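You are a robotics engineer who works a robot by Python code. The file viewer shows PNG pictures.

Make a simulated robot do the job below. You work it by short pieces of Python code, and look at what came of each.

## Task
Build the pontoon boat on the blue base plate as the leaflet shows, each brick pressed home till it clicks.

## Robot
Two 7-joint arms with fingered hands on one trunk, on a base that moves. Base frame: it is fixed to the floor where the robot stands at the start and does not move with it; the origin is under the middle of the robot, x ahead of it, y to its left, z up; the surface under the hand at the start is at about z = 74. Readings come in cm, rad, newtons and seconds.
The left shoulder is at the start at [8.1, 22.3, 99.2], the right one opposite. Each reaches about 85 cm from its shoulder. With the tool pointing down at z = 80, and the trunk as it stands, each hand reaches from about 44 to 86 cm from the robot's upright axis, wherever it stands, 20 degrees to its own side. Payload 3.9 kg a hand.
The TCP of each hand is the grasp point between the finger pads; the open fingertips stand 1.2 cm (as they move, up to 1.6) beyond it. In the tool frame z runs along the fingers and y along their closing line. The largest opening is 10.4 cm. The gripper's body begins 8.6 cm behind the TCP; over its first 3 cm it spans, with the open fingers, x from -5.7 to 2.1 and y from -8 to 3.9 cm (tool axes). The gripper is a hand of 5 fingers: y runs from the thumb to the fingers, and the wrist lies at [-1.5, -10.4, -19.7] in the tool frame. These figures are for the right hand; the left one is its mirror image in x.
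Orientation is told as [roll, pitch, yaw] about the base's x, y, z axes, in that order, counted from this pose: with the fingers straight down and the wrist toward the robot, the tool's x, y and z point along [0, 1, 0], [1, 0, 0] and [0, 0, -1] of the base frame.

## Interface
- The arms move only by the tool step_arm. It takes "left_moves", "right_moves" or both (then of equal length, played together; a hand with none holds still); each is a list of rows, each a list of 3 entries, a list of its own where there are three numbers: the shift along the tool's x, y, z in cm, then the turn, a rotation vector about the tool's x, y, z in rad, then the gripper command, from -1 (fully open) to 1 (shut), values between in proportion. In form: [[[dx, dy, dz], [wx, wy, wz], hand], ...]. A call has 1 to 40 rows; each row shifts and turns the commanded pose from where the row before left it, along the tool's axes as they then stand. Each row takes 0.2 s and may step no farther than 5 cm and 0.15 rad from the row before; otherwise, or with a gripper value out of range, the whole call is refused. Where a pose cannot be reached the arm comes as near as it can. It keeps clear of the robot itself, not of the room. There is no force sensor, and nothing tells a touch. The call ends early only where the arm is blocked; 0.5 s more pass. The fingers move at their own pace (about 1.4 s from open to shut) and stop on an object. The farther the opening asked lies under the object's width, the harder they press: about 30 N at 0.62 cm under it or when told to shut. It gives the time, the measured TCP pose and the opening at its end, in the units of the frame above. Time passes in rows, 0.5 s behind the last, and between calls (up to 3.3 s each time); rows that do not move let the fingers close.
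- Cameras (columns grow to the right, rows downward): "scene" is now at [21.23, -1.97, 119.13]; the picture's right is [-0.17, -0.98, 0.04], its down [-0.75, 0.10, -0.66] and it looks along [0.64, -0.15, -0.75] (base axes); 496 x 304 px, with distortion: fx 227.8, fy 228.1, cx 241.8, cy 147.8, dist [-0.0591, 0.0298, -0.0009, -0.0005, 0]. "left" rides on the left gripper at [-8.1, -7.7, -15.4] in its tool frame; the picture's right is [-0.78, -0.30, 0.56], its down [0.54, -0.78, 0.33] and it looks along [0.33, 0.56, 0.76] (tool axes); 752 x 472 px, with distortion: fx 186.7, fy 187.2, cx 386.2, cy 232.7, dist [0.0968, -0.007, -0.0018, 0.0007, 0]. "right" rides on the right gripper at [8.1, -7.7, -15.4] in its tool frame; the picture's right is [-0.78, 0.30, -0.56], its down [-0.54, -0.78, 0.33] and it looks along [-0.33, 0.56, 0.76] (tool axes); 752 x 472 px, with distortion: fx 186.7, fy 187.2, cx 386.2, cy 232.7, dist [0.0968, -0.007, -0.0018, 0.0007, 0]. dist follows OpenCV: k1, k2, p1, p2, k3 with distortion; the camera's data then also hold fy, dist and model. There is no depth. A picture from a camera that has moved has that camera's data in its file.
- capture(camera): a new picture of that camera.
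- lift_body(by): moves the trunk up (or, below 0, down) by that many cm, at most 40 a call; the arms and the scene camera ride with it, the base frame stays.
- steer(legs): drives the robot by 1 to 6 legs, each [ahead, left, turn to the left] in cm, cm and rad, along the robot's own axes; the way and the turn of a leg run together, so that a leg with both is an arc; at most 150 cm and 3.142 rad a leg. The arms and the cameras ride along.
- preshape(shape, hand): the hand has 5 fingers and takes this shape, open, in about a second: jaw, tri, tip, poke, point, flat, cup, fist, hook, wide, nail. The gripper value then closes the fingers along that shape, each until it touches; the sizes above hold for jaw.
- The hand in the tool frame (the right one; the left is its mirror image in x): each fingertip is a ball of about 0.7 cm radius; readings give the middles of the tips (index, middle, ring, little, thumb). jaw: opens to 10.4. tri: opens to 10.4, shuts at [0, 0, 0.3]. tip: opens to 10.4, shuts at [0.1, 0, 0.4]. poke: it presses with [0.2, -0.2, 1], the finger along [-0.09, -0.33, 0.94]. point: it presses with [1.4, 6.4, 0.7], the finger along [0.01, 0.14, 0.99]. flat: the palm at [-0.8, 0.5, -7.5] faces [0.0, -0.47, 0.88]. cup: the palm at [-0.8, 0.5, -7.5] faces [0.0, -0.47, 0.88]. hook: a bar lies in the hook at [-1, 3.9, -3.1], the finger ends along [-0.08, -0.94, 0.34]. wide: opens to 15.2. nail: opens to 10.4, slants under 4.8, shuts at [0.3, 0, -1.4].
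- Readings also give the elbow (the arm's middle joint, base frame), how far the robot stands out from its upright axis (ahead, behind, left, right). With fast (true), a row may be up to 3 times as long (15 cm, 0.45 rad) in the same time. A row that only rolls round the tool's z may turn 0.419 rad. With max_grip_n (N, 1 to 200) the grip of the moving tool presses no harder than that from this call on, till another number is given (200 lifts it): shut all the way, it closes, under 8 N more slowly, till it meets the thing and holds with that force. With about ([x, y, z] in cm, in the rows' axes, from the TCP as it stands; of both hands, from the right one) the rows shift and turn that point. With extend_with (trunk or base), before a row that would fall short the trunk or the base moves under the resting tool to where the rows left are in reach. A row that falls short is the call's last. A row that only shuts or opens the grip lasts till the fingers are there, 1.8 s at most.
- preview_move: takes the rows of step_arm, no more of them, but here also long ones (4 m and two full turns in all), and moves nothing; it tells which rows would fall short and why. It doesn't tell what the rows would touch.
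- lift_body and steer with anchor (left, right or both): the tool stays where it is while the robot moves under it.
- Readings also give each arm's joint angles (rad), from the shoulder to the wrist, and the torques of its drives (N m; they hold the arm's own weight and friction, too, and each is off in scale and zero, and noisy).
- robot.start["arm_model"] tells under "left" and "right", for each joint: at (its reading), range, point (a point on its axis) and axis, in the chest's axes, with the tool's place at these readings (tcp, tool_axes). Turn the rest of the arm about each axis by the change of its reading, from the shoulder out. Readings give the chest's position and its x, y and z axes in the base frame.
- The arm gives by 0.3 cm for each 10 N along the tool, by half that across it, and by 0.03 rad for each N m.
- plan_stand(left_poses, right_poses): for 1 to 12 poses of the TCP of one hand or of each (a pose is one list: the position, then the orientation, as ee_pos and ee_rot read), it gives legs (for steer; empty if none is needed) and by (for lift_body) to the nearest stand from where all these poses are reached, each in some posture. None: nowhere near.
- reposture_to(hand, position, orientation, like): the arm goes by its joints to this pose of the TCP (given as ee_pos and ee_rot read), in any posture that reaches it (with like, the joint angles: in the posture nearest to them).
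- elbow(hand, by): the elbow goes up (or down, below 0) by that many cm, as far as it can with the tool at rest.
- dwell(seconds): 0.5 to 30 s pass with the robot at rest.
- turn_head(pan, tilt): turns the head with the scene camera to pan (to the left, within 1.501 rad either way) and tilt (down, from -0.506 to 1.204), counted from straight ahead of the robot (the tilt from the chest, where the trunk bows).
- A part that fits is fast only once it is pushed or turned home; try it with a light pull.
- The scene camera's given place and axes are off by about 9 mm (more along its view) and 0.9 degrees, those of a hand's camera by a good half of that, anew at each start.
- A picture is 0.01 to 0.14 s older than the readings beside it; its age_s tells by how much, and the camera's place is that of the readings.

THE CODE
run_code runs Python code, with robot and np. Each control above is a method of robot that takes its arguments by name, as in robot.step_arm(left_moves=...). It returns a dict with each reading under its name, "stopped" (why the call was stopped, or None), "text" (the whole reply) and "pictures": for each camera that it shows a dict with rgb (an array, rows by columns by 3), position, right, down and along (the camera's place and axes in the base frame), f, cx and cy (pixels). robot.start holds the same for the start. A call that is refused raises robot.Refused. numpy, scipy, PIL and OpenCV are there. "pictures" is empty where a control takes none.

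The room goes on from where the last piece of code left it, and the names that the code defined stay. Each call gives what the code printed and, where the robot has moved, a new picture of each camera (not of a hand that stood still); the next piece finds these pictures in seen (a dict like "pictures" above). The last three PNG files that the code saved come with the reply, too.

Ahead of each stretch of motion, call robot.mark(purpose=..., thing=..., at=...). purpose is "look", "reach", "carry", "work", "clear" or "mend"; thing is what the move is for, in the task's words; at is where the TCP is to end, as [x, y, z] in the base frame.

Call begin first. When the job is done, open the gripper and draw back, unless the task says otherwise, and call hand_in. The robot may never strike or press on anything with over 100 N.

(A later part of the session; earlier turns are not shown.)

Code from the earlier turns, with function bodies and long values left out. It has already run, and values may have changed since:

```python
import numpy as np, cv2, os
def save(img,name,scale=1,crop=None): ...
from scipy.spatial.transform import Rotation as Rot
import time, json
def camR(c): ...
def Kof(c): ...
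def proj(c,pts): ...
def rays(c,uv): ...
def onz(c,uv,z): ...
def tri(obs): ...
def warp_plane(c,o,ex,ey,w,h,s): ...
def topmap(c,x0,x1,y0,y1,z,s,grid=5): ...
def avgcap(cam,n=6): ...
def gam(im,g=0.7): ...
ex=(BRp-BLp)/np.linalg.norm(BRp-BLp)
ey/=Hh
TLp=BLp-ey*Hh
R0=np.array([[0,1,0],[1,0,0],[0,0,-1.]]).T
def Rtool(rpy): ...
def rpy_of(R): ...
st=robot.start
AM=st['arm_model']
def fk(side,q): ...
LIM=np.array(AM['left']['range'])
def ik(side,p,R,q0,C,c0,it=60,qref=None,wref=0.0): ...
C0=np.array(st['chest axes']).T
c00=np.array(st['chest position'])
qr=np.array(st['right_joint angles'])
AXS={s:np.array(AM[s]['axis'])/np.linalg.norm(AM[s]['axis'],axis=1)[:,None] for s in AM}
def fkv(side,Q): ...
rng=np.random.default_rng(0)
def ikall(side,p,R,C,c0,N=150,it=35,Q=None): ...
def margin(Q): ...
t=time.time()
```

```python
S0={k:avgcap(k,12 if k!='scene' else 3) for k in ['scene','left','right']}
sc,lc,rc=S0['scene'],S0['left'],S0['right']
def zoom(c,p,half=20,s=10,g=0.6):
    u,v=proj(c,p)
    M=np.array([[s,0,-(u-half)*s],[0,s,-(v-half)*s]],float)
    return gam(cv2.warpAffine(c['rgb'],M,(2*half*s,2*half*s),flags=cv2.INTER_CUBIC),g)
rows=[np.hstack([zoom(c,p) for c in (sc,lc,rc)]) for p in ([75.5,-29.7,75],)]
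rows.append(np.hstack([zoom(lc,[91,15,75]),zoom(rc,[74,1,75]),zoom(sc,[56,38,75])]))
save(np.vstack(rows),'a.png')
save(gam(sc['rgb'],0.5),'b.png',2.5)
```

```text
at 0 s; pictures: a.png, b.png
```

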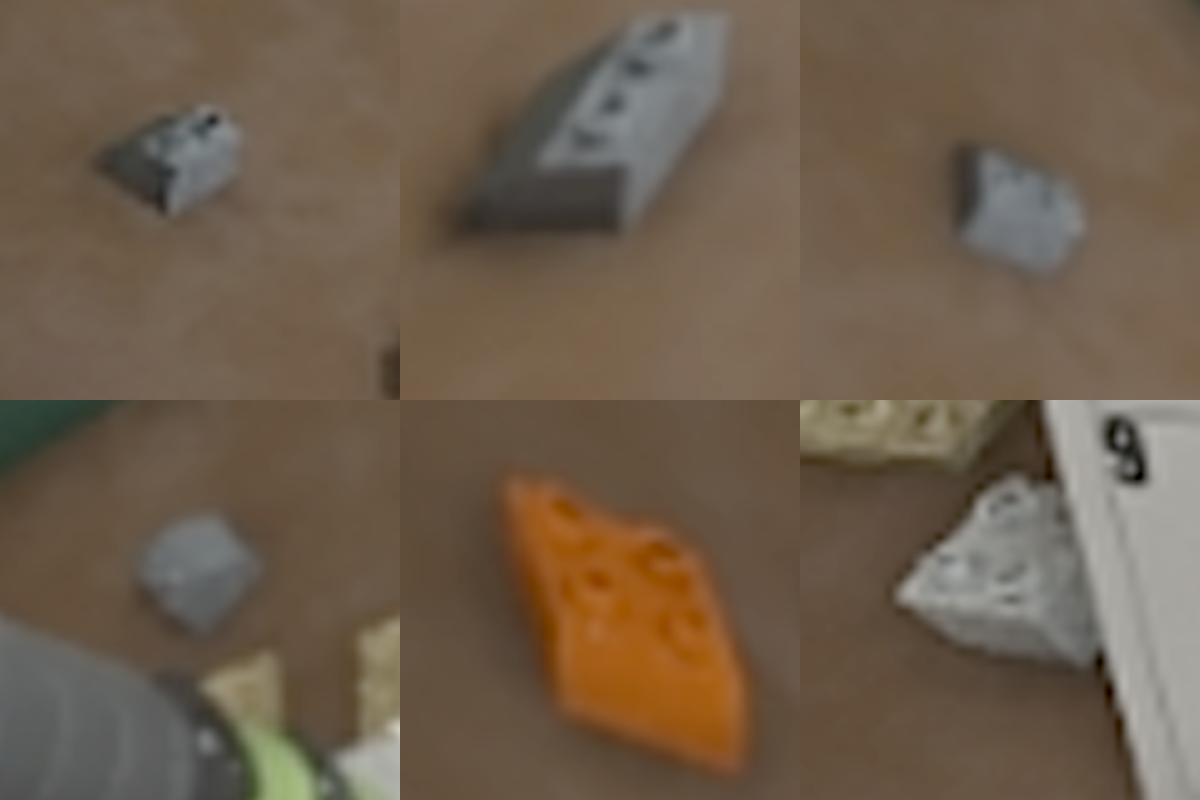

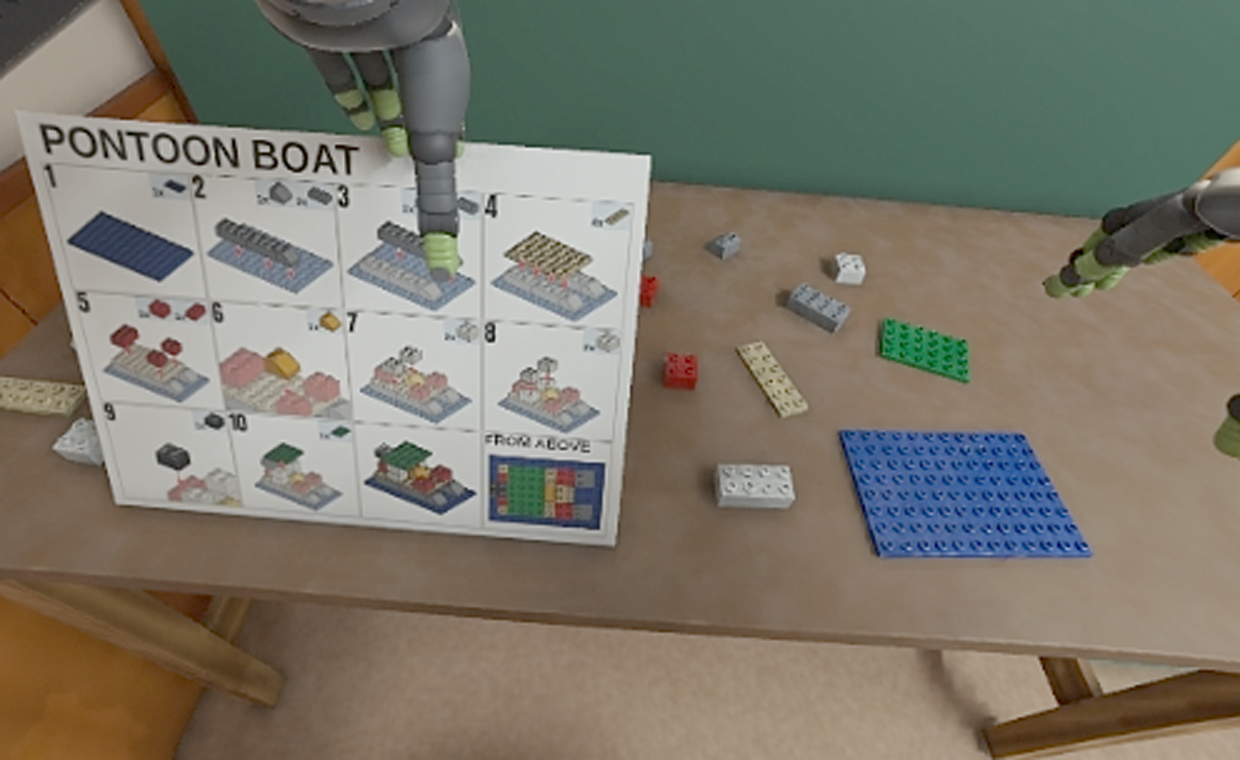

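```python
import shutil; print(shutil.which('gcc'),shutil.which('cc'))
def uv_(p): return np.array([0.975*p[0]-0.22*p[1],0.22*p[0]+0.975*p[1]])
for px in [(396,302),(110,281)]:
    p=onz(sc,[px],0)[0];print(p,uv_(p))
xs=np.arange(30,90,5);ys=np.arange(-60,26,7.5);yw=np.arange(-105,136,15)
t=time.time()
MT=np.full((len(xs),len(ys),len(yw)),-0.3)
cb=c00-np.array([0.07,-0.08,0])
for i,x in enumerate(xs):
  for j,y in enumerate(ys):
    if np.hypot(x-8,y+22)>78: continue
    for k,a in enumerate(yw):
        Q,pts=ikall('right',[x,y,76],Rtool([0,0,np.radians(a)]),C0,cb,N=50,it=20)
        if len(Q):
            m=(pts[:,3,2]>88)&(Q[:,5]<0.1)
            if m.any(): MT[i,j,k]=margin(Q[m]).max()
print(time.time()-t)
```

```text
None None
[ 20.76482897 -78.82609362   0.        ] [ 37.58744884 -72.2871789 ]
[5.10955297e+01 4.87976700e+01 1.42108547e-14] [39.08265407 58.81874476]
22.84423303604126
at 0 s; pictures: none, as the robot has not moved
```

```python
from scipy.interpolate import RegularGridInterpolator as RGI
MI=RGI((xs,ys,yw),MT,bounds_error=False,fill_value=-0.3)
def marg(side,b,p,yaws):
    h=np.radians(b[2]);d=np.array(p[:2])-b[:2];x=d[0]*np.cos(h)+d[1]*np.sin(h);y=-d[0]*np.sin(h)+d[1]*np.cos(h)
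    s=1 if side=='right' else -1
    return max(float(MI([x,s*y,s*((a-b[2]+180)%360-180)])[0]) for a in yaws)
TG={'plL':((41,-35),[-9]),'plR':((37,-47),[-9]),'gA':((63,-37),[-51,129]),'gB':((78,-17),[-53,127]),'gC':((70,-7),[95,-85]),'sl':((76,-30),[-56]),
'tan':((55,-28),[7]),'r22':((56.5,-18.5),[-10,80]),'r24':((70,-16),[60]),'w':((69.5,-44),[-12,78]),'gr':((56,-47),[58]),'w2':((81,-2),[-5,85]),'r2':((93,-8),[45,-45])}
for side in ['right','left']:
  res=[]
  for bx in range(-6,25,3):
    for by in range(-60,25,4):
      if uv_((bx,by))[0]>17: continue
      for h in range(-50,31,10):
        b=np.array([bx,by,h],float)
        m={k:marg(side,b,*v) for k,v in TG.items()}
        res.append((min(m[k] for k in ['plL','plR','gA','gB','sl']),b,m))
  res.sort(key=lambda r:-r[0])
  for r in res[:6]: print(side,round(r[0],2),r[1],np.round(uv_(r[1])),{k:round(v,2) for k,v in r[2].items()})
```

```text
right 0.57 [ 15.  24. -20.] [ 9. 27.] {'plL': 0.57, 'plR': 0.79, 'gA': 0.74, 'gB': 0.58, 'gC': 0.28, 'sl': 0.59, 'tan': 0.76, 'r22': 0.55, 'r24': 0.67, 'w': 0.15, 'gr': -0.3, 'w2': 0.61, 'r2': -0.3}
right 0.5 [ 21.  24. -30.] [15. 28.] {'plL': 0.56, 'plR': 0.91, 'gA': 0.82, 'gB': 0.5, 'gC': 0.36, 'sl': 0.72, 'tan': 0.72, 'r22': 0.58, 'r24': 0.7, 'w': 0.48, 'gr': -0.29, 'w2': 0.4, 'r2': -0.3}
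right 0.43 [ 15.  20. -20.] [10. 23.] {'plL': 0.43, 'plR': 0.74, 'gA': 0.7, 'gB': 0.5, 'gC': 0.42, 'sl': 0.68, 'tan': 0.65, 'r22': 0.62, 'r24': 0.71, 'w': 0.61, 'gr': -0.09, 'w2': 0.56, 'r2': -0.3}
right 0.43 [ 12.  20. -20.] [ 7. 22.] {'plL': 0.49, 'plR': 0.81, 'gA': 0.76, 'gB': 0.48, 'gC': 0.3, 'sl': 0.43, 'tan': 0.74, 'r22': 0.59, 'r24': 0.57, 'w': 0.33, 'gr': -0.24, 'w2': 0.43, 'r2': -0.3}
right 0.43 [ 18.  20. -30.] [13. 23.] {'plL': 0.46, 'plR': 0.84, 'gA': 0.77, 'gB': 0.43, 'gC': 0.28, 'sl': 0.54, 'tan': 0.69, 'r22': 0.6, 'r24': 0.7, 'w': 0.47, 'gr': -0.24, 'w2': 0.31, 'r2': -0.3}
right 0.41 [ 18.  24. -30.] [12. 27.] {'plL': 0.6, 'plR': 0.95, 'gA': 0.83, 'gB': 0.45, 'gC': 0.32, 'sl': 0.41, 'tan': 0.79, 'r22': 0.52, 'r24': 0.72, 'w': -0.02, 'gr': -0.29, 'w2': 0.36, 'r2': -0.3}
left 0.44 [ -6.  -4. -50.] [-5. -5.] {'plL': 0.45, 'plR': 0.44, 'gA': 1.02, 'gB': 0.76, 'gC': 0.81, 'sl': 0.47, 'tan': 0.43, 'r22': 0.46, 'r24': -0.3, 'w': 0.06, 'gr': -0.3, 'w2': -0.3, 'r2': -0.3}
left 0.41 [ -6. -12. -40.] [ -3. -13.] {'plL': 0.41, 'plR': 0.48, 'gA': 0.98, 'gB': 0.7, 'gC': 0.72, 'sl': 0.52, 'tan': 0.37, 'r22': 0.45, 'r24': 0.33, 'w': 0.53, 'gr': -0.14, 'w2': -0.3, 'r2': -0.3}
left 0.41 [ -3.  -4. -50.] [-2. -5.] {'plL': 0.43, 'plR': 0.41, 'gA': 0.97, 'gB': 0.97, 'gC': 0.85, 'sl': 0.84, 'tan': 0.4, 'r22': 0.38, 'r24': -0.3, 'w': 0.39, 'gr': -0.3, 'w2': -0.3, 'r2': -0.3}
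left 0.39 [  0.  -4. -50.] [ 1. -4.] {'plL': 0.39, 'plR': 0.4, 'gA': 0.91, 'gB': 1.07, 'gC': 0.84, 'sl': 0.98, 'tan': 0.31, 'r22': 0.29, 'r24': -0.3, 'w': 0.63, 'gr': -0.3, 'w2': -0.3, 'r2': -0.3}
left 0.37 [ -3.  -8. -50.] [-1. -8.] {'plL': 0.37, 'plR': 0.4, 'gA': 0.92, 'gB': 1.01, 'gC': 0.81, 'sl': 0.9, 'tan': 0.36, 'r22': 0.3, 'r24': -0.3, 'w': 0.71, 'gr': -0.3, 'w2': -0.3, 'r2': -0.3}
left 0.37 [ -3.   0. -50.] [-3. -1.] {'plL': 0.42, 'plR': 0.37, 'gA': 0.96, 'gB': 0.93, 'gC': 0.86, 'sl': 0.6, 'tan': 0.4, 'r22': 0.43, 'r24': -0.3, 'w': 0.0, 'gr': -0.3, 'w2': -0.3, 'r2': -0.3}
at 0 s; pictures: none, as the robot has not moved
```

```python
TG={'plL':((41,-35),[-9]),'plR':((37,-47),[-9]),'pl81':((38,-36),[81]),'gA':((63,-37),[-51,129]),'gB':((78,-17),[37]),'gC':((70,-7),[5]),'gC2':((70,-7),[95]),'gB2':((78,-17),[-53]),'sl':((76,-30),[-56])}
res=[]
for bx in range(-2,25,2):
    for by in range(-16,25,3):
      if uv_((bx,by))[0]>13: continue
      for h in range(-45,11,5):
        b=np.array([bx,by,h],float)
        m={k:marg('right',b,*v) for k,v in TG.items()}
        res.append((min(m[k] for k in ['plL','plR','pl81','gA','gB','gC','sl']),b,m))
res.sort(key=lambda r:-r[0])
for lim in [25,15,9,3,-3]:
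  for r in [r for r in res if r[1][1]<=lim][:3]: print(round(r[0],2),r[1],np.round(uv_(r[1])),{k:round(v,2) for k,v in r[2].items()})
```

```text
0.45 [ 12.  20. -15.] [ 7. 22.] {'plL': 0.45, 'plR': 0.67, 'pl81': 0.48, 'gA': 0.69, 'gB': 0.45, 'gC': 0.78, 'gC2': 0.32, 'gB2': 0.56, 'sl': 0.7}
0.42 [ 14.  20. -20.] [ 9. 23.] {'plL': 0.45, 'plR': 0.76, 'pl81': 0.45, 'gA': 0.72, 'gB': 0.42, 'gC': 0.73, 'gC2': 0.3, 'gB2': 0.5, 'sl': 0.64}
0.41 [ 16.  23. -20.] [11. 26.] {'plL': 0.52, 'plR': 0.75, 'pl81': 0.41, 'gA': 0.72, 'gB': 0.57, 'gC': 0.77, 'gC2': 0.39, 'gB2': 0.55, 'sl': 0.69}
0.32 [ 6. 14. -5.] [ 3. 15.] {'plL': 0.32, 'plR': 0.55, 'pl81': 0.56, 'gA': 0.67, 'gB': 0.57, 'gC': 0.85, 'gC2': 0.44, 'gB2': 0.56, 'sl': 0.63}
0.31 [  6.  14. -10.] [ 3. 15.] {'plL': 0.35, 'plR': 0.62, 'pl81': 0.59, 'gA': 0.65, 'gB': 0.31, 'gC': 0.77, 'gC2': 0.23, 'gB2': 0.32, 'sl': 0.39}
0.31 [ 16.  14. -30.] [13. 17.] {'plL': 0.31, 'plR': 0.65, 'pl81': 0.46, 'gA': 0.66, 'gB': 0.31, 'gC': 0.6, 'gC2': 0.2, 'gB2': 0.28, 'sl': 0.48}
0.24 [0. 8. 5.] [-2.  8.] {'plL': 0.24, 'plR': 0.43, 'pl81': 0.6, 'gA': 0.65, 'gB': 0.44, 'gC': 0.87, 'gC2': -0.01, 'gB2': 0.54, 'sl': 0.55}
0.21 [2. 8. 0.] [0. 8.] {'plL': 0.21, 'plR': 0.45, 'pl81': 0.61, 'gA': 0.63, 'gB': 0.43, 'gC': 0.81, 'gC2': 0.04, 'gB2': 0.41, 'sl': 0.61}
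0.2 [ 4.  8. -5.] [2. 9.] {'plL': 0.2, 'plR': 0.47, 'pl81': 0.6, 'gA': 0.52, 'gB': 0.47, 'gC': 0.72, 'gC2': 0.21, 'gB2': 0.35, 'sl': 0.67}
0.11 [  4.   2. -10.] [3. 3.] {'plL': 0.11, 'plR': 0.3, 'pl81': 0.57, 'gA': 0.59, 'gB': 0.27, 'gC': 0.6, 'gC2': 0.0, 'gB2': 0.07, 'sl': 0.26}
0.1 [ 2.  2. -5.] [2. 2.] {'plL': 0.1, 'plR': 0.32, 'pl81': 0.58, 'gA': 0.53, 'gB': 0.2, 'gC': 0.59, 'gC2': -0.07, 'gB2': 0.05, 'sl': 0.32}
0.1 [0. 2. 0.] [-0.  2.] {'plL': 0.13, 'plR': 0.34, 'pl81': 0.59, 'gA': 0.5, 'gB': 0.1, 'gC': 0.74, 'gC2': -0.3, 'gB2': 0.01, 'sl': 0.46}
0.03 [  2.  -4. -10.] [ 3. -3.] {'plL': 0.04, 'plR': 0.19, 'pl81': 0.52, 'gA': 0.53, 'gB': 0.03, 'gC': 0.39, 'gC2': -0.3, 'gB2': -0.27, 'sl': 0.07}
-0.04 [-2. -4.  5.] [-1. -4.] {'plL': -0.04, 'plR': 0.19, 'pl81': 0.5, 'gA': 0.45, 'gB': 0.01, 'gC': 0.7, 'gC2': -0.3, 'gB2': -0.07, 'sl': 0.52}
-0.06 [ 2. -4. -5.] [ 3. -3.] {'plL': -0.06, 'plR': 0.14, 'pl81': 0.46, 'gA': 0.53, 'gB': 0.25, 'gC': 0.46, 'gC2': -0.09, 'gB2': -0.05, 'sl': 0.34}
at 0 s; pictures: none, as the robot has not moved
```

```python
# leaflet point cloud (face, back strut)
g1,g2=np.meshgrid(np.linspace(0,42.3,22),np.linspace(0,30.4,16))
LEAF=(TLp+g1[...,None]*ex+g2[...,None]*ey).reshape(-1,3)
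def arm_spheres(side,pts,p,R):
    # pts: (N,7,3) joints; returns (N,M,3), radii
    sh,el,wr=pts[:,1],pts[:,3],pts[:,5]
    s=np.linspace(0,1,7)[None,:,None]
    ua=sh[:,None]*(1-s)+el[:,None]*s; fa=pts[:,3][:,None]*(1-s)+wr[:,None]*s
    m=1 if side=='right' else -1
    hp=np.array([[-1.5*m,-10.4,-19.7],[-1.5*m,-6,-14],[-1.5*m,-2,-9],[-1.5*m,2,-5],[8.1*m,-7.7,-16],[0,-5,-4],[-1.5*m,5,-2]])@R.T+p
    hr=np.array([5,4.5,4.5,4,3.5,2,3.5])
    S=np.concatenate([ua,fa,np.tile(hp,(len(pts),1,1))],1)
    return S,np.r_[np.full(7,6.),np.linspace(6,4.5,7),hr]
def clear(side,pts,p,R):
    S,r=arm_spheres(side,pts,np.asarray(p,float),R)
    d=np.linalg.norm(S[:,:,None]-LEAF[None,None],axis=3).min(2)-r
    return d.min(1)
def chest(b,z,pitch,x=4.3):
    Rz=Rot.from_euler('z',np.radians(b[2])).as_matrix()
    return Rz@Rot.from_euler('y',pitch).as_matrix(),np.array([b[0],b[1],0])+Rz@np.array([x,0,z])
def best(side,b,p,yaw,z,pitch,x=4.3,N=120):
    C,c=chest(b,z,pitch,x);R=Rtool([0,0,np.radians(yaw)])
    Q,pts=ikall(side,p,R,C,c,N=N,it=25)
    if not len(Q): return None
    cl=clear(side,pts,p,R);m=margin(Q);sc_=np.minimum(cl/10,m);i=np.argmax(sc_)
    return round(float(m[i]),2),round(float(cl[i]),1)
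def xy_(u,v): return np.array([0.975*u+0.22*v,-0.22*u+0.975*v])
for lift in [0,10,18,26]:
  for u in [10,18]:
    b=np.r_[xy_(u,5),-13]
    print(lift,u,[best('left',b,p,a,100.5+lift,0.15) for p,a in [([81,9,75.5],-20),([84,15,75.5],-20),([91,15,75.5],-20),([81,9,75.5],-70),([70,20,75.5],-90)]])
  print('   right',[best('right',[6,12,-8],p,a,100.5+lift,0.15) for p,a in [([41,-35,76],-9),([37,-47,76],-9),([63,-37,75.5],-51),([78,-17,75.5],37),([76,-30,75.5],-56),([70,-7,75.5],5)]])
```

```text
0 10 [(0.0, -2.2), (0.0, -1.6), (0.0, -1.9), (0.0, -1.3), (0.0, -0.2)]
0 18 [(0.0, -0.5), (0.0, 1.6), (0.14, 2.4), (0.03, 1.5), (0.44, -0.2)]
   right [(0.27, 16.7), (0.58, 28.7), (0.63, 13.5), (0.59, 5.9), (0.74, 8.0), (0.76, -0.0)]
10 10 [(0.0, -0.2), (0.04, 0.1), (0.0, -0.1), (0.0, 0.8), (0.0, -0.2)]
10 18 [(0.04, 0.7), (0.1, 1.3), (0.25, 1.1), (0.12, 1.7), (0.21, -0.2)]
   right [(0.37, 16.7), (0.67, 28.7), (0.84, 13.5), (0.32, 4.9), (0.65, 6.5), (0.81, -0.8)]
18 10 [(0.03, 0.1), (0.0, 0.1), (0.0, -0.5), (0.18, 0.6), (1.09, -0.2)]
18 18 [(0.19, 1.2), (0.14, 1.2), (0.24, 3.1), (0.32, 2.2), (0.91, -0.2)]
   right [(0.52, 16.7), (0.82, 28.7), (0.96, 13.5), None, (0.17, 1.9), (0.83, -1.4)]
26 10 [(0.02, 0.6), (0.04, 0.5), None, (0.0, -0.3), (0.98, -0.3)]
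26 18 [(0.37, 1.1), (0.21, 2.3), (0.53, 2.7), (0.51, 2.3), (0.65, -0.2)]
   right [(0.74, 16.7), (1.03, 28.7), (0.99, 13.5), None, None, (0.71, -2.3)]
at 0 s; pictures: none, as the robot has not moved
```

```python
robot.mark(purpose='reach',thing='grey brick',at=[36.1,-36.8,108])
r=robot.lift_body(by=10)
print(r['text'])
```

```text
time_s: 1.9
left_ee_pos: [50.41, 0.48, 110.96]
left_ee_rot: [0.005, 0.005, 0.003]
left_grip_width: 10.39
left_shape: jaw
left_fingertips: [[-0.64, 5.8, 0.35], [1.13, 5.91, 0.37], [2.78, 6.04, -0.03], [4.36, 5.8, -1.89], [-0.06, -5.85, 0.15]]
left_joint angles: [1.709, 0.187, -0.969, 1.646, 0.951, -2.007, 1.133]
left_joint torques: [16.49, 0.31, 6.16, 0.79, -0.59, 0.31, -0.06]
left_elbow: [36.17, 26.88, 112.85]
right_ee_pos: [36.08, -36.88, 107.95]
right_ee_rot: [0.004, -0.001, -0.002]
right_grip_width: 10.38
right_shape: jaw
right_fingertips: [[0.56, 5.72, 0.31], [-1.08, 5.89, 0.41], [-2.89, 5.91, -0.01], [-4.27, 5.79, -1.88], [0.01, -5.9, 0.18]]
right_joint angles: [0.651, 1.885, -0.082, 2.227, 1.717, -1.237, 0.635]
right_joint torques: [4.12, 8.43, 5.46, -4.0, -0.23, 0.89, -0.1]
right_elbow: [0.3, -53.62, 119.9]
trunk travel left (down, up): [-22.5, 16.6]
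robot x, y, heading: [0.07, -0.08, -0.002]
stands out: [58.1, 40.4, 33.6, 61.4]
chest position: [0.05, -0.15, 111.45]
chest axes: [[0.995, 0.0002, -0.1], [0.0, 1.0, 0.002], [0.1, -0.0019, 0.995]]
head pan, tilt: [-0.182, 0.606]
at 2 s; pictures: scene, right, left
```

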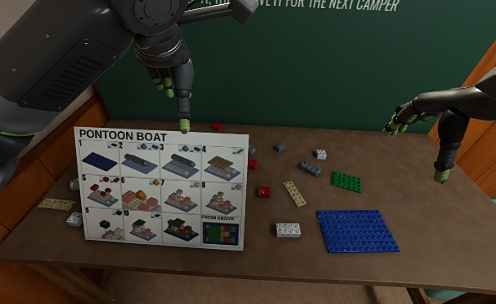

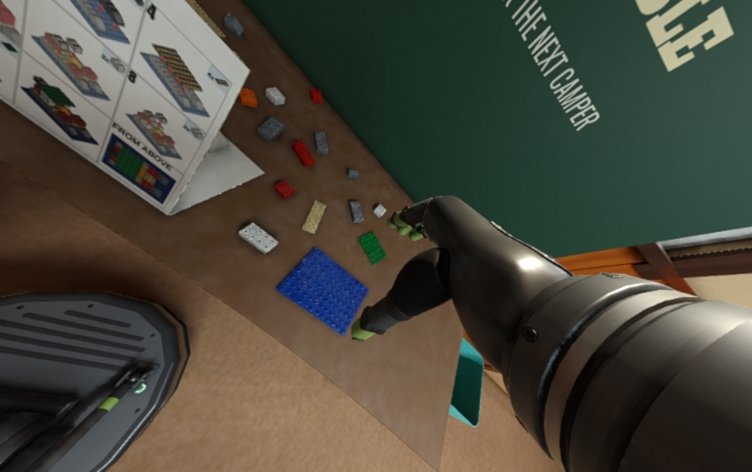

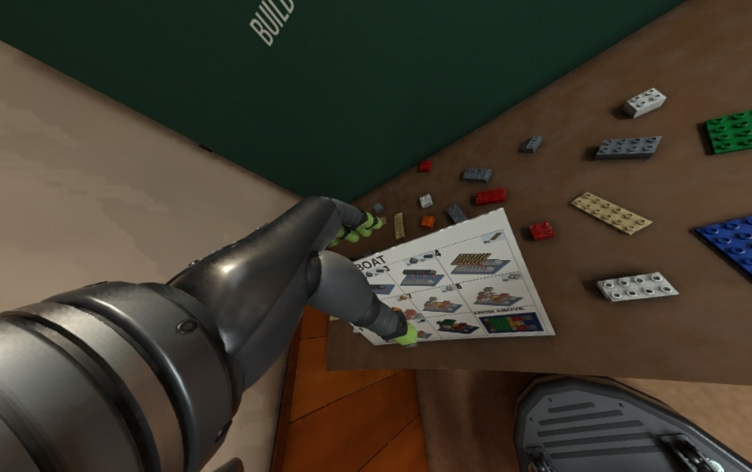

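```python
ST=r
S1={k:avgcap(k,8 if k!='scene' else 3) for k in ['scene','left','right']}
print(S1['scene']['position'],S1['scene']['along'])
im=np.vstack([gam(topmap(S1[k],35,115,-60,70,75,8),0.6)[:560] for k in ['scene','left']])
save(im,'a.png')
t=time.time()
for b in [[8,6,-5],[12,6,-10],[12,12,-10],[16,12,-15],[16,18,-15],[12,9,-5],[18,8,-20]]:
    print(b,np.round(uv_(b)),[best('right',b,p,a,111.45,0.1,0.0,N=100) for p,a in [([41,-35,76],-9),([37,-47,76],-9),([38,-36,76],81),([63,-37,75.5],-51),([78,-17,75.5],37),([78,-17,75.5],-53),([76,-30,75.5],-56),([70,-7,75.5],95)]])
```

```text
[ 13.87  -2.04 132.34] [ 0.7473 -0.1469 -0.648 ]
[8, 6, -5] [6. 8.] [(0.28, 16.7), (0.52, 28.7), (0.77, 18.7), (0.79, 13.5), (0.17, 4.1), (0.27, -2.7), (0.58, 7.3), None]
[12, 6, -10] [10.  8.] [(0.23, 16.7), (0.49, 28.7), (0.72, 18.7), (0.73, 13.5), (0.6, 9.2), (0.43, -0.3), (0.73, 9.0), (0.4, 2.8)]
[12, 12, -10] [ 9. 14.] [(0.38, 16.7), (0.7, 28.7), (0.85, 18.7), (0.8, 13.5), (0.44, 6.0), (0.55, -1.4), (0.71, 6.9), (0.32, 0.1)]
[16, 12, -15] [13. 15.] [(0.34, 16.7), (0.67, 28.7), (0.82, 18.7), (0.77, 13.5), (0.69, 8.6), (0.34, 0.1), (0.77, 8.0), (0.58, 3.2)]
[16, 18, -15] [12. 21.] [(0.52, 16.7), (0.82, 28.7), (0.7, 18.7), (0.91, 13.5), (0.48, 4.7), (0.01, -0.8), (0.75, 5.6), (0.51, -0.0)]
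[12, 9, -5] [10. 11.] [(0.27, 16.7), (0.56, 28.7), (0.76, 18.7), (0.77, 13.5), (0.75, 9.1), (0.29, 0.6), (0.74, 9.2), (0.66, 4.4)]
[18, 8, -20] [16. 12.] [(0.25, 16.7), (0.54, 28.7), (0.74, 18.7), (0.74, 13.5), (0.63, 10.1), (0.31, 0.9), (0.67, 9.5), (0.46, 4.8)]
at 2 s; pictures: a.png
```

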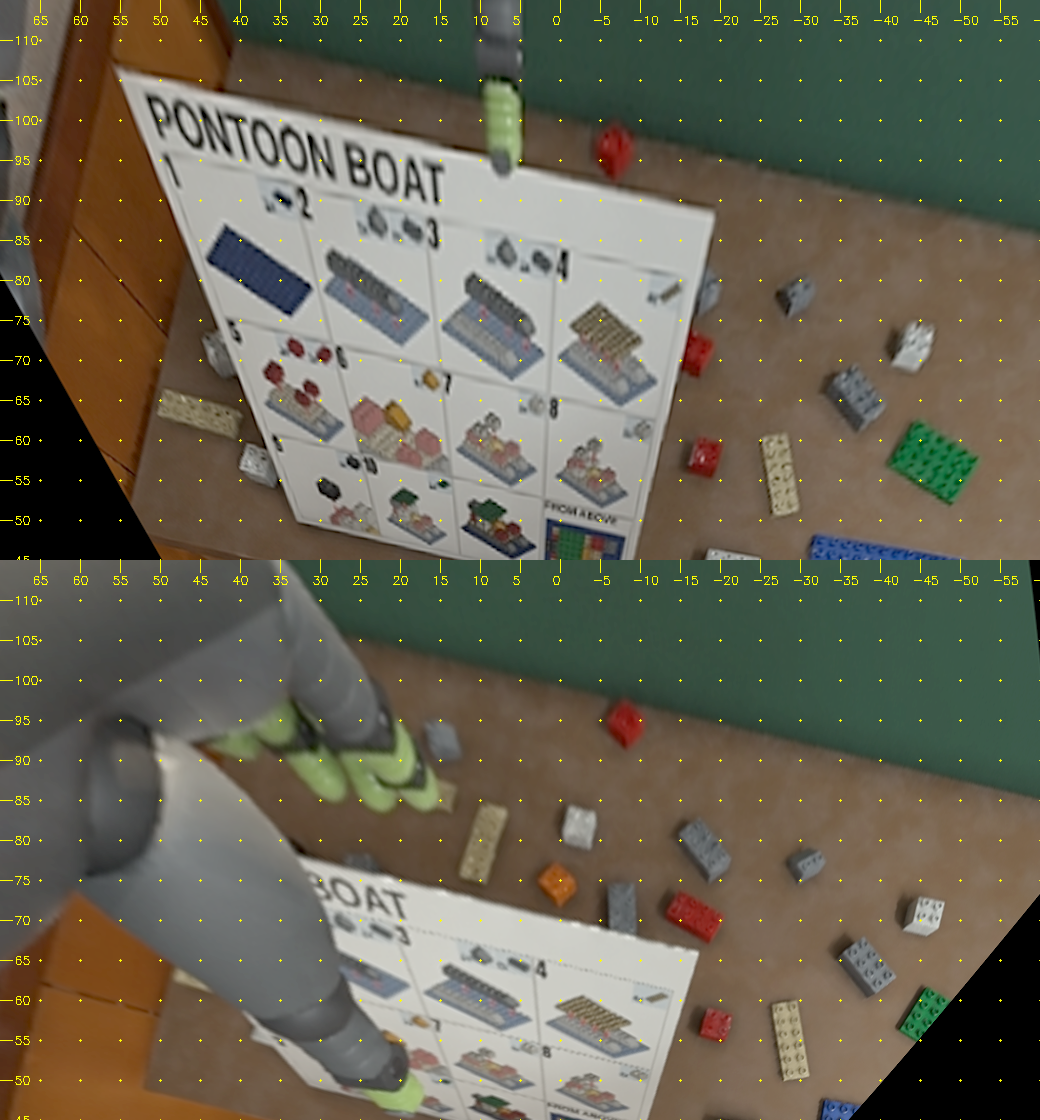

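```python
robot.mark(purpose='reach',thing='grey brick',at=[44.5,-31.5,108])
r=robot.steer(legs=[[14,10,np.radians(-8)]])
print(r['stopped'])
r=robot.preshape(shape='tri',hand='right')
print(r['text']); ST=r
```

```text
None
time_s: 4.9
left_ee_pos: [64.32, 2.92, 111.07]
left_ee_rot: [0.001, -0.001, -0.134]
left_grip_width: 10.36
left_shape: jaw
left_fingertips: [[-0.64, 5.8, 0.35], [1.13, 5.91, 0.37], [2.78, 6.04, -0.03], [4.36, 5.8, -1.89], [-0.06, -5.85, 0.15]]
left_joint angles: [1.709, 0.19, -0.969, 1.651, 0.949, -2.007, 1.136]
left_joint torques: [16.16, 0.16, 5.93, 0.65, -0.63, 0.39, -0.09]
left_elbow: [53.98, 30.82, 113.36]
right_ee_pos: [45.08, -32.24, 107.87]
right_ee_rot: [0.004, -0.001, -0.14]
right_grip_width: 10.21
right_shape: tri
right_fingertips: [[0.82, 5.8, 0.33], [-0.91, 5.95, 0.35], [-2.53, -0.72, -4.99], [-3.71, -0.92, -5.47], [0.01, -6.0, 0.23]]
right_joint angles: [0.648, 1.888, -0.077, 2.225, 1.723, -1.241, 0.634]
right_joint torques: [4.42, 8.18, 5.42, -3.69, -0.28, 0.97, -0.08]
right_elbow: [7.31, -43.89, 120.23]
trunk travel left (down, up): [-22.6, 16.5]
robot x, y, heading: [14.4, 9.37, -0.137]
stands out: [58.0, 40.4, 33.6, 61.4]
chest position: [14.33, 9.01, 111.42]
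chest axes: [[0.9857, -0.1363, -0.0996], [0.1371, 0.9905, 0.0018], [0.0984, -0.0154, 0.995]]
head pan, tilt: [-0.182, 0.606]
at 5 s; pictures: scene, right, left
```

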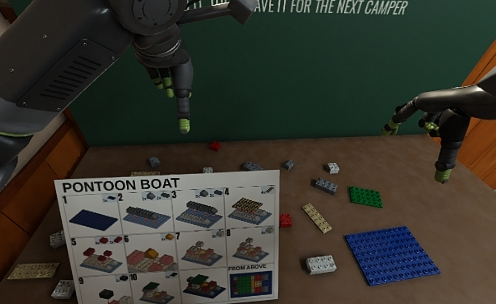

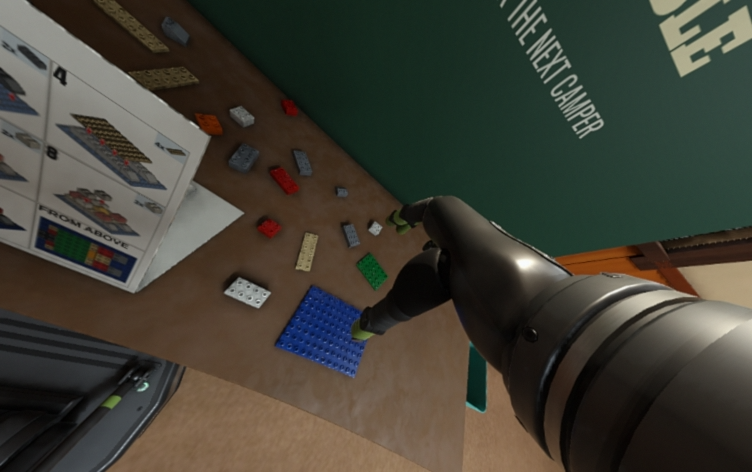

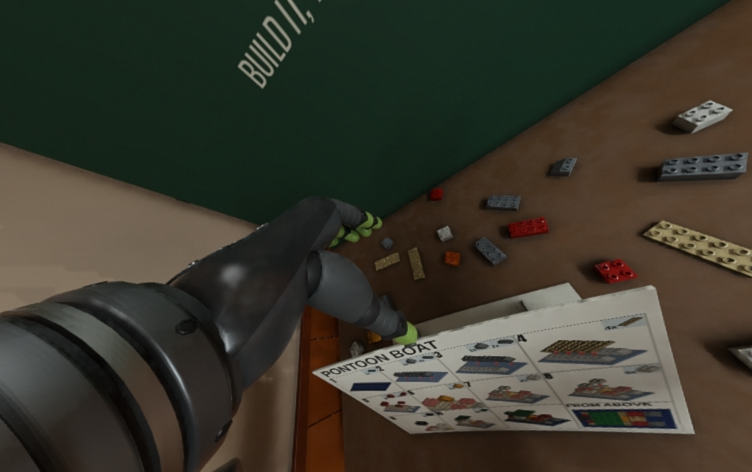

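```python
S2={k:avgcap(k,10 if k!='scene' else 3) for k in ['scene','left','right']}
save(gam(topmap(S2['left'],45,110,-50,55,75,13),0.6),'a.png')
def leaf_rect(c,corners,s=36):
    # corners TL,TR,BR,BL in px -> homography on undistorted coordinates
    rr=rays(c,corners)@camR(c); n=(rr[:,:2]/rr[:,2:]).astype(np.float32)
    H=cv2.getPerspectiveTransform(np.float32([[0,0],[42,0],[42,29.7],[0,29.7]]),n)
    u,v=np.meshgrid((np.arange(int(42*s))+.5)/s,(np.arange(int(29.7*s))+.5)/s)
    q=np.stack([u,v,np.ones_like(u)],-1)@H.T
    q=q/q[...,2:]
    uv=proj(c,q@camR(c).T+c['position']).astype(np.float32)
    return cv2.remap(c['rgb'],uv[...,0],uv[...,1],cv2.INTER_LANCZOS4)
save(gam(S2['scene']['rgb'],0.7),'b.png',6,(40,160,300,304))
save(gam(S2['right']['rgb'],0.6),'c.png',5,(0,60,220,300))
```

```text
at 5 s; pictures: a.png, b.png, c.png
```

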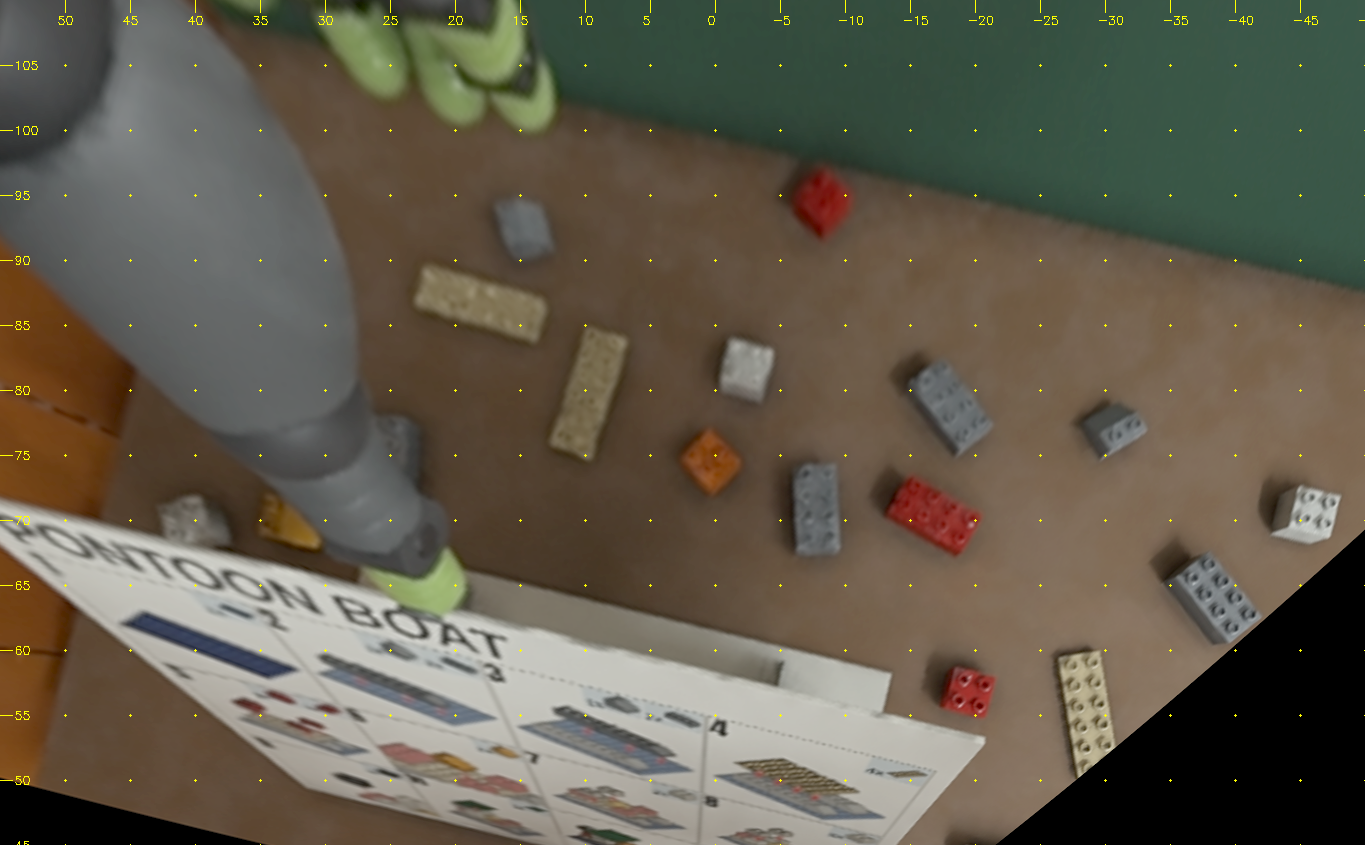

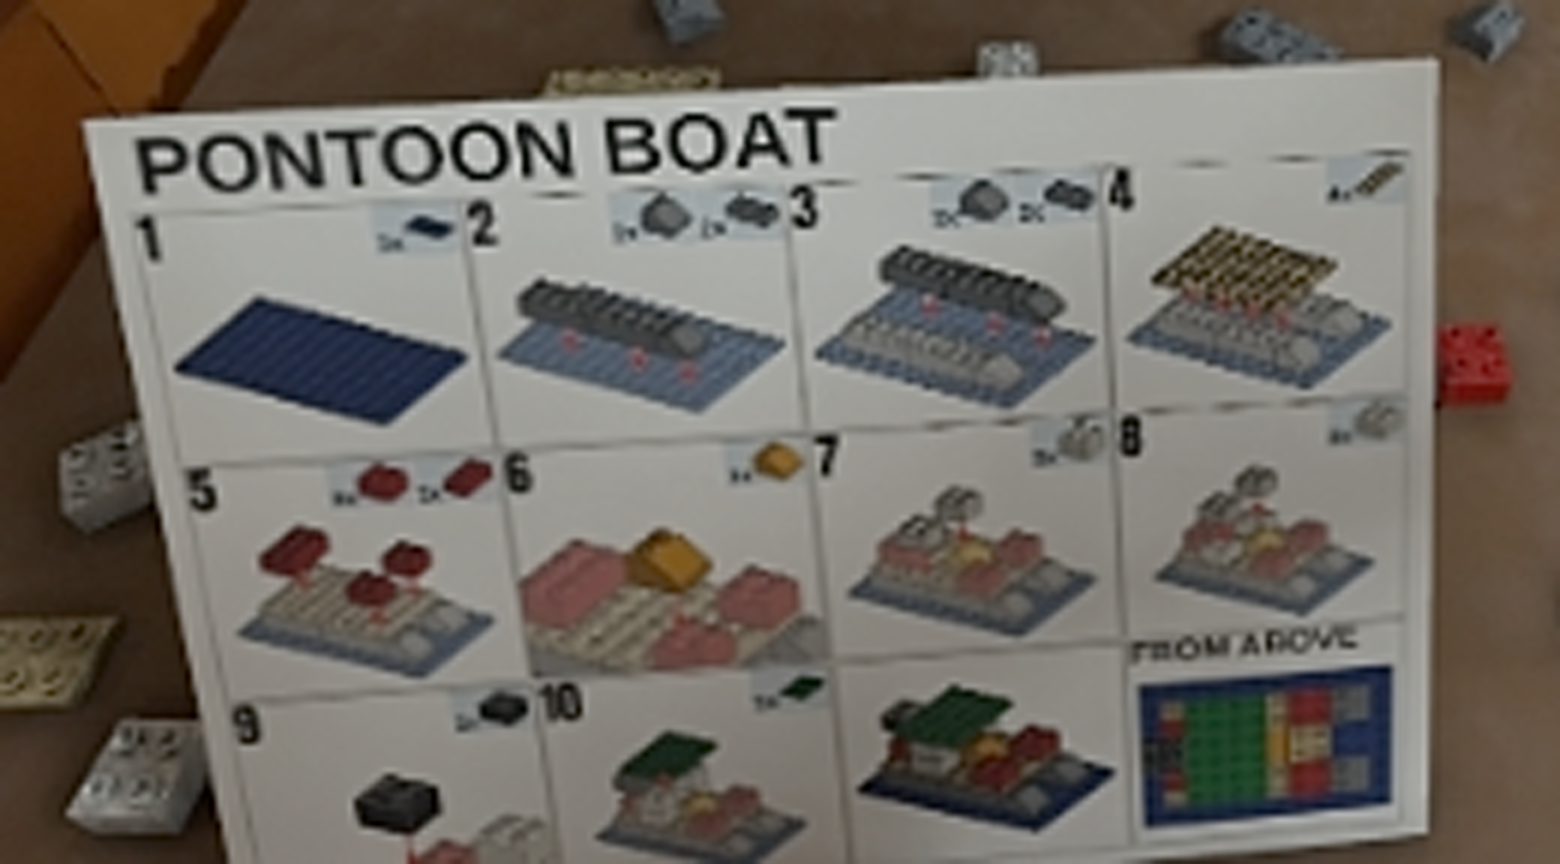

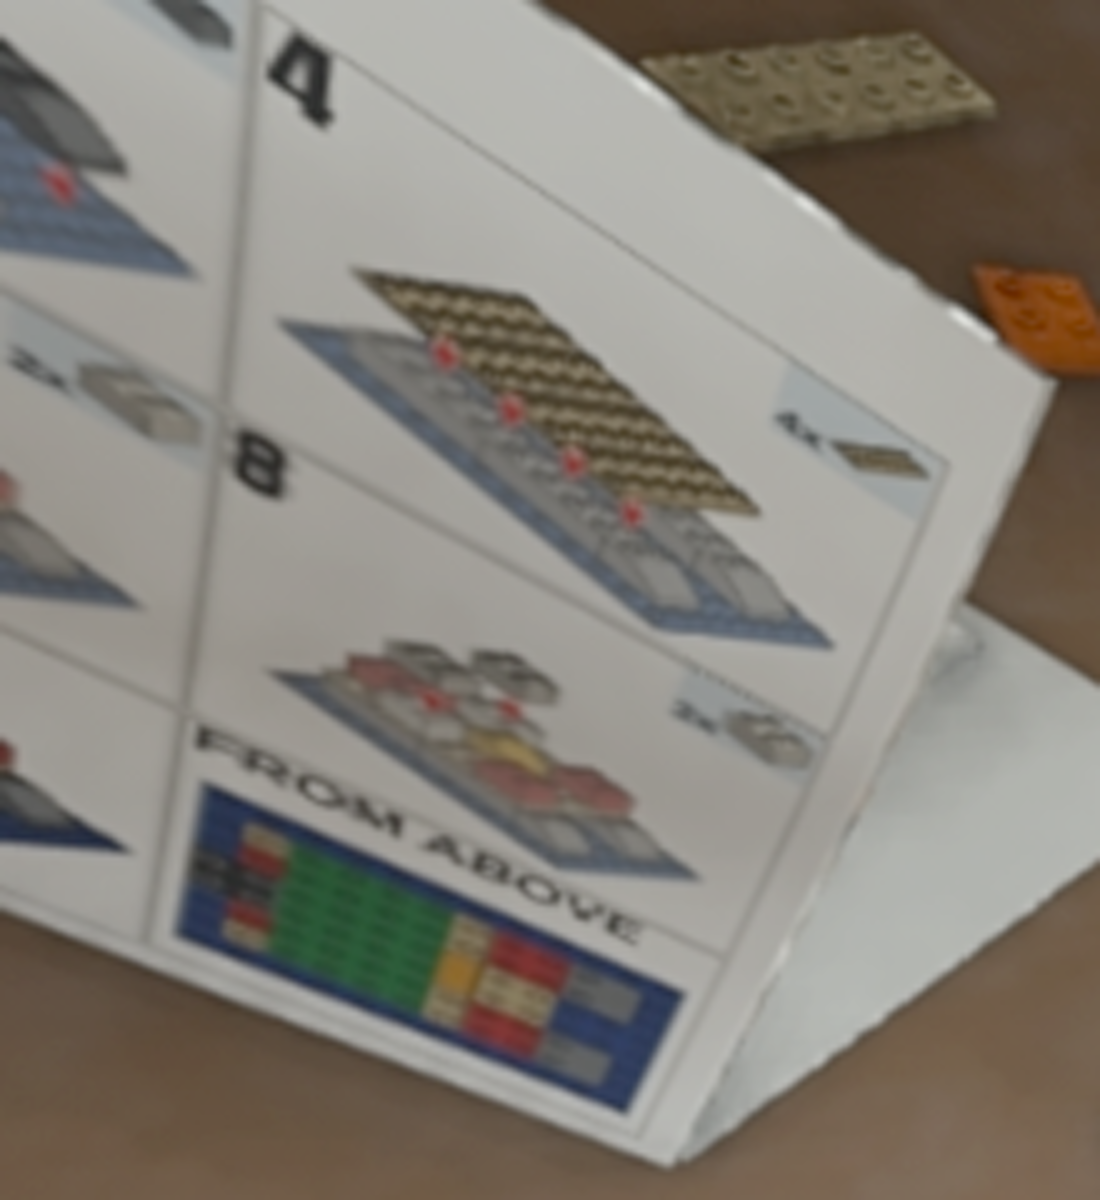

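```python
from scipy.spatial.transform import Slerp
from scipy.interpolate import CubicSpline, PchipInterpolator
CMD={s:[np.array(ST[s+'_ee_pos'],float),Rtool(ST[s+'_ee_rot']),-1.0] for s in ['left','right']}
def meas(s,r=None):
    r=r or ST
    return np.array(r[s+'_ee_pos'],float),Rtool(r[s+'_ee_rot'])
def RY(deg): return Rtool([0,0,np.radians(deg)])
def gopen(w): return float(np.clip(1-2*w/10.4,-1,1))
def path(side,wps,v=4.0,w=0.135,ease=True,start=None):
    """wps: list of (pos,R,grip); smooth path through them -> list of poses"""
    p0,Ra,g0=start or CMD[side]
    Ps=[p0]+[np.array(a[0],float) for a in wps]; Rs=[Ra]+[a[1] for a in wps]; Gs=[g0]+[a[2] for a in wps]
    seg=[max(np.linalg.norm(Ps[i+1]-Ps[i])/v,np.linalg.norm(Rot.from_matrix(Rs[i].T@Rs[i+1]).as_rotvec())/w,1e-3) for i in range(len(wps))]
    T=np.r_[0,np.cumsum(seg)]
    fp=PchipInterpolator(T,np.array(Ps)); fr=Slerp(T,Rot.from_matrix(np.array(Rs)))
    tt=np.linspace(0,T[-1],400); pp=fp(tt); rr=fr(tt)
    ds=np.maximum(np.linalg.norm(np.diff(pp,axis=0),axis=1)/v,(rr[:-1].inv()*rr[1:]).magnitude()/w)+1e-9
    S=np.r_[0,np.cumsum(ds)]
    n=max(1,int(np.ceil(S[-1]+(1.3 if ease and S[-1]>1.2 else 0)-1e-6)))
    wt=np.ones(n)
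    if ease and n>=3: wt[0]=0.55; wt[-1]=0.35; wt[-2]=0.8
    s=np.cumsum(wt)/wt.sum()*S[-1]
    ti=np.clip(np.interp(s,S,tt),0,T[-1])
    return [(fp(t),fr(t).as_matrix(),float(np.interp(t,T,Gs))) for t in ti]
def torows(side,poses,start=None):
    p,R,_=start or CMD[side]; rows=[]
    for q,Rq,g in poses:
        rows.append([[float(x) for x in R.T@(q-p)],[float(x) for x in Rot.from_matrix(R.T@Rq).as_rotvec()],float(g)]); p,R=q,Rq
    return rows
def report(side):
    p,R=meas(side); e=p-CMD[side][0]; er=Rot.from_matrix(R@CMD[side][1].T).as_rotvec()
    print(side,'t',ST['time_s'],'pos',p,'rpy',np.round(np.degrees(rpy_of(R)),2),'err',np.round(e,2),np.round(er,3),'w',ST[side+'_grip_width'],'q',ST[side+'_joint angles'],'el',ST[side+'_elbow'])
LOG=[]
def run(side,poses,quiet=False,**kw):
    global ST
    for i in range(0,len(poses),40):
        ch=poses[i:i+40]
        r=robot.step_arm(**{side+'_moves':torows(side,ch)},**kw); ST=r
        CMD[side]=[ch[-1][0].copy(),ch[-1][1].copy(),ch[-1][2]]
        LOG.append((side,CMD[side][0].copy(),CMD[side][1].copy(),{k:v for k,v in r.items() if k!='pictures'}))
        if r['stopped']:
            print('STOPPED',r['stopped']); report(side); p,R=meas(side); CMD[side]=[p,R,ch[-1][2]]; return False
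    if not quiet: report(side)
    return True
def preview(side,poses):
    t=robot.preview_move(**{side+'_moves':torows(side,poses[:40])})['text']; print(len(poses),'rows:',t.split('\n')[0][:400] if t.startswith('every') else t[:700]); return t.startswith('every')
ps=path('right',[([63.2,-37.6,82],RY(-52),gopen(6.0))])
if preview('right',ps):
    robot.mark(purpose='reach',thing='grey 2x4 brick',at=[63.2,-37.6,75.5])
    run('right',ps); print(ST['right_fingertips'])
```

```text
10 rows: every row is in reach
right t 8.2 pos [ 63.14 -37.51  81.95] rpy [ -0.06   0.23 -51.62] err [-0.06  0.09 -0.05] [0.003 0.003 0.007] w 5.93 q [-0.953, 2.367, 0.466, 1.714, 1.075, -0.894, 1.929] el [33.66, -38.47, 121.07]
[[0.83, 3.63, 0.33], [-0.87, 3.7, 0.34], [-2.52, -0.69, -5.51], [-3.62, -0.81, -6.11], [-0.03, -3.89, 0.23]]
at 8 s; pictures: scene, right
```

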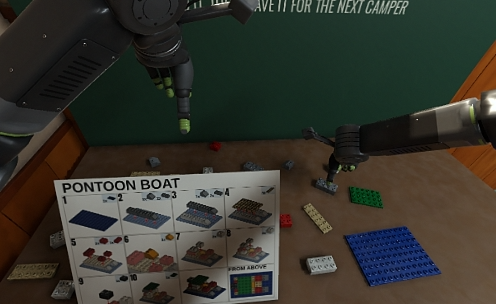

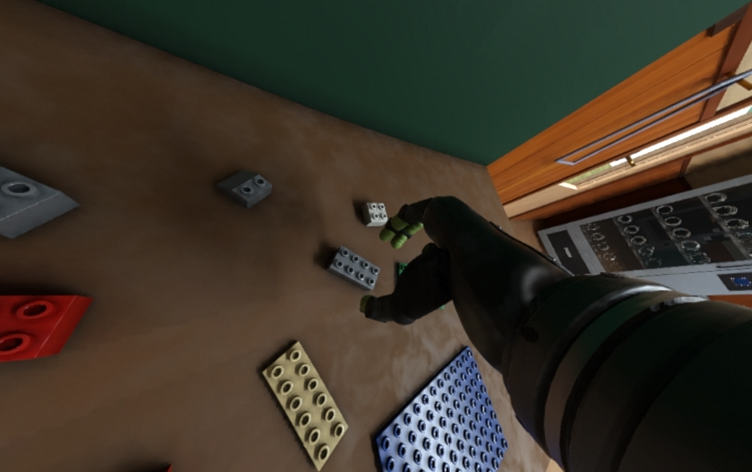

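```python
def cap(cam,n=8):
    c=avgcap(cam,n)
    if cam!='scene': c['tp'],c['tR']=meas(cam)
    c['cam']=cam; c['base']=np.array(ST['robot x, y, heading']); return c
c=cap('right',12); S3={'right':c,'scene':cap('scene',2)}
save(gam(c['rgb'],0.65),'a.png',7,(205,160,430,330))
save(gam(c['rgb'],0.7),'b.png',5,(250,330,520,472))
save(gam(c['rgb'],0.7),'c.png',4,(0,150,110,380))
```

```text
at 8 s; pictures: a.png, b.png, c.png
```

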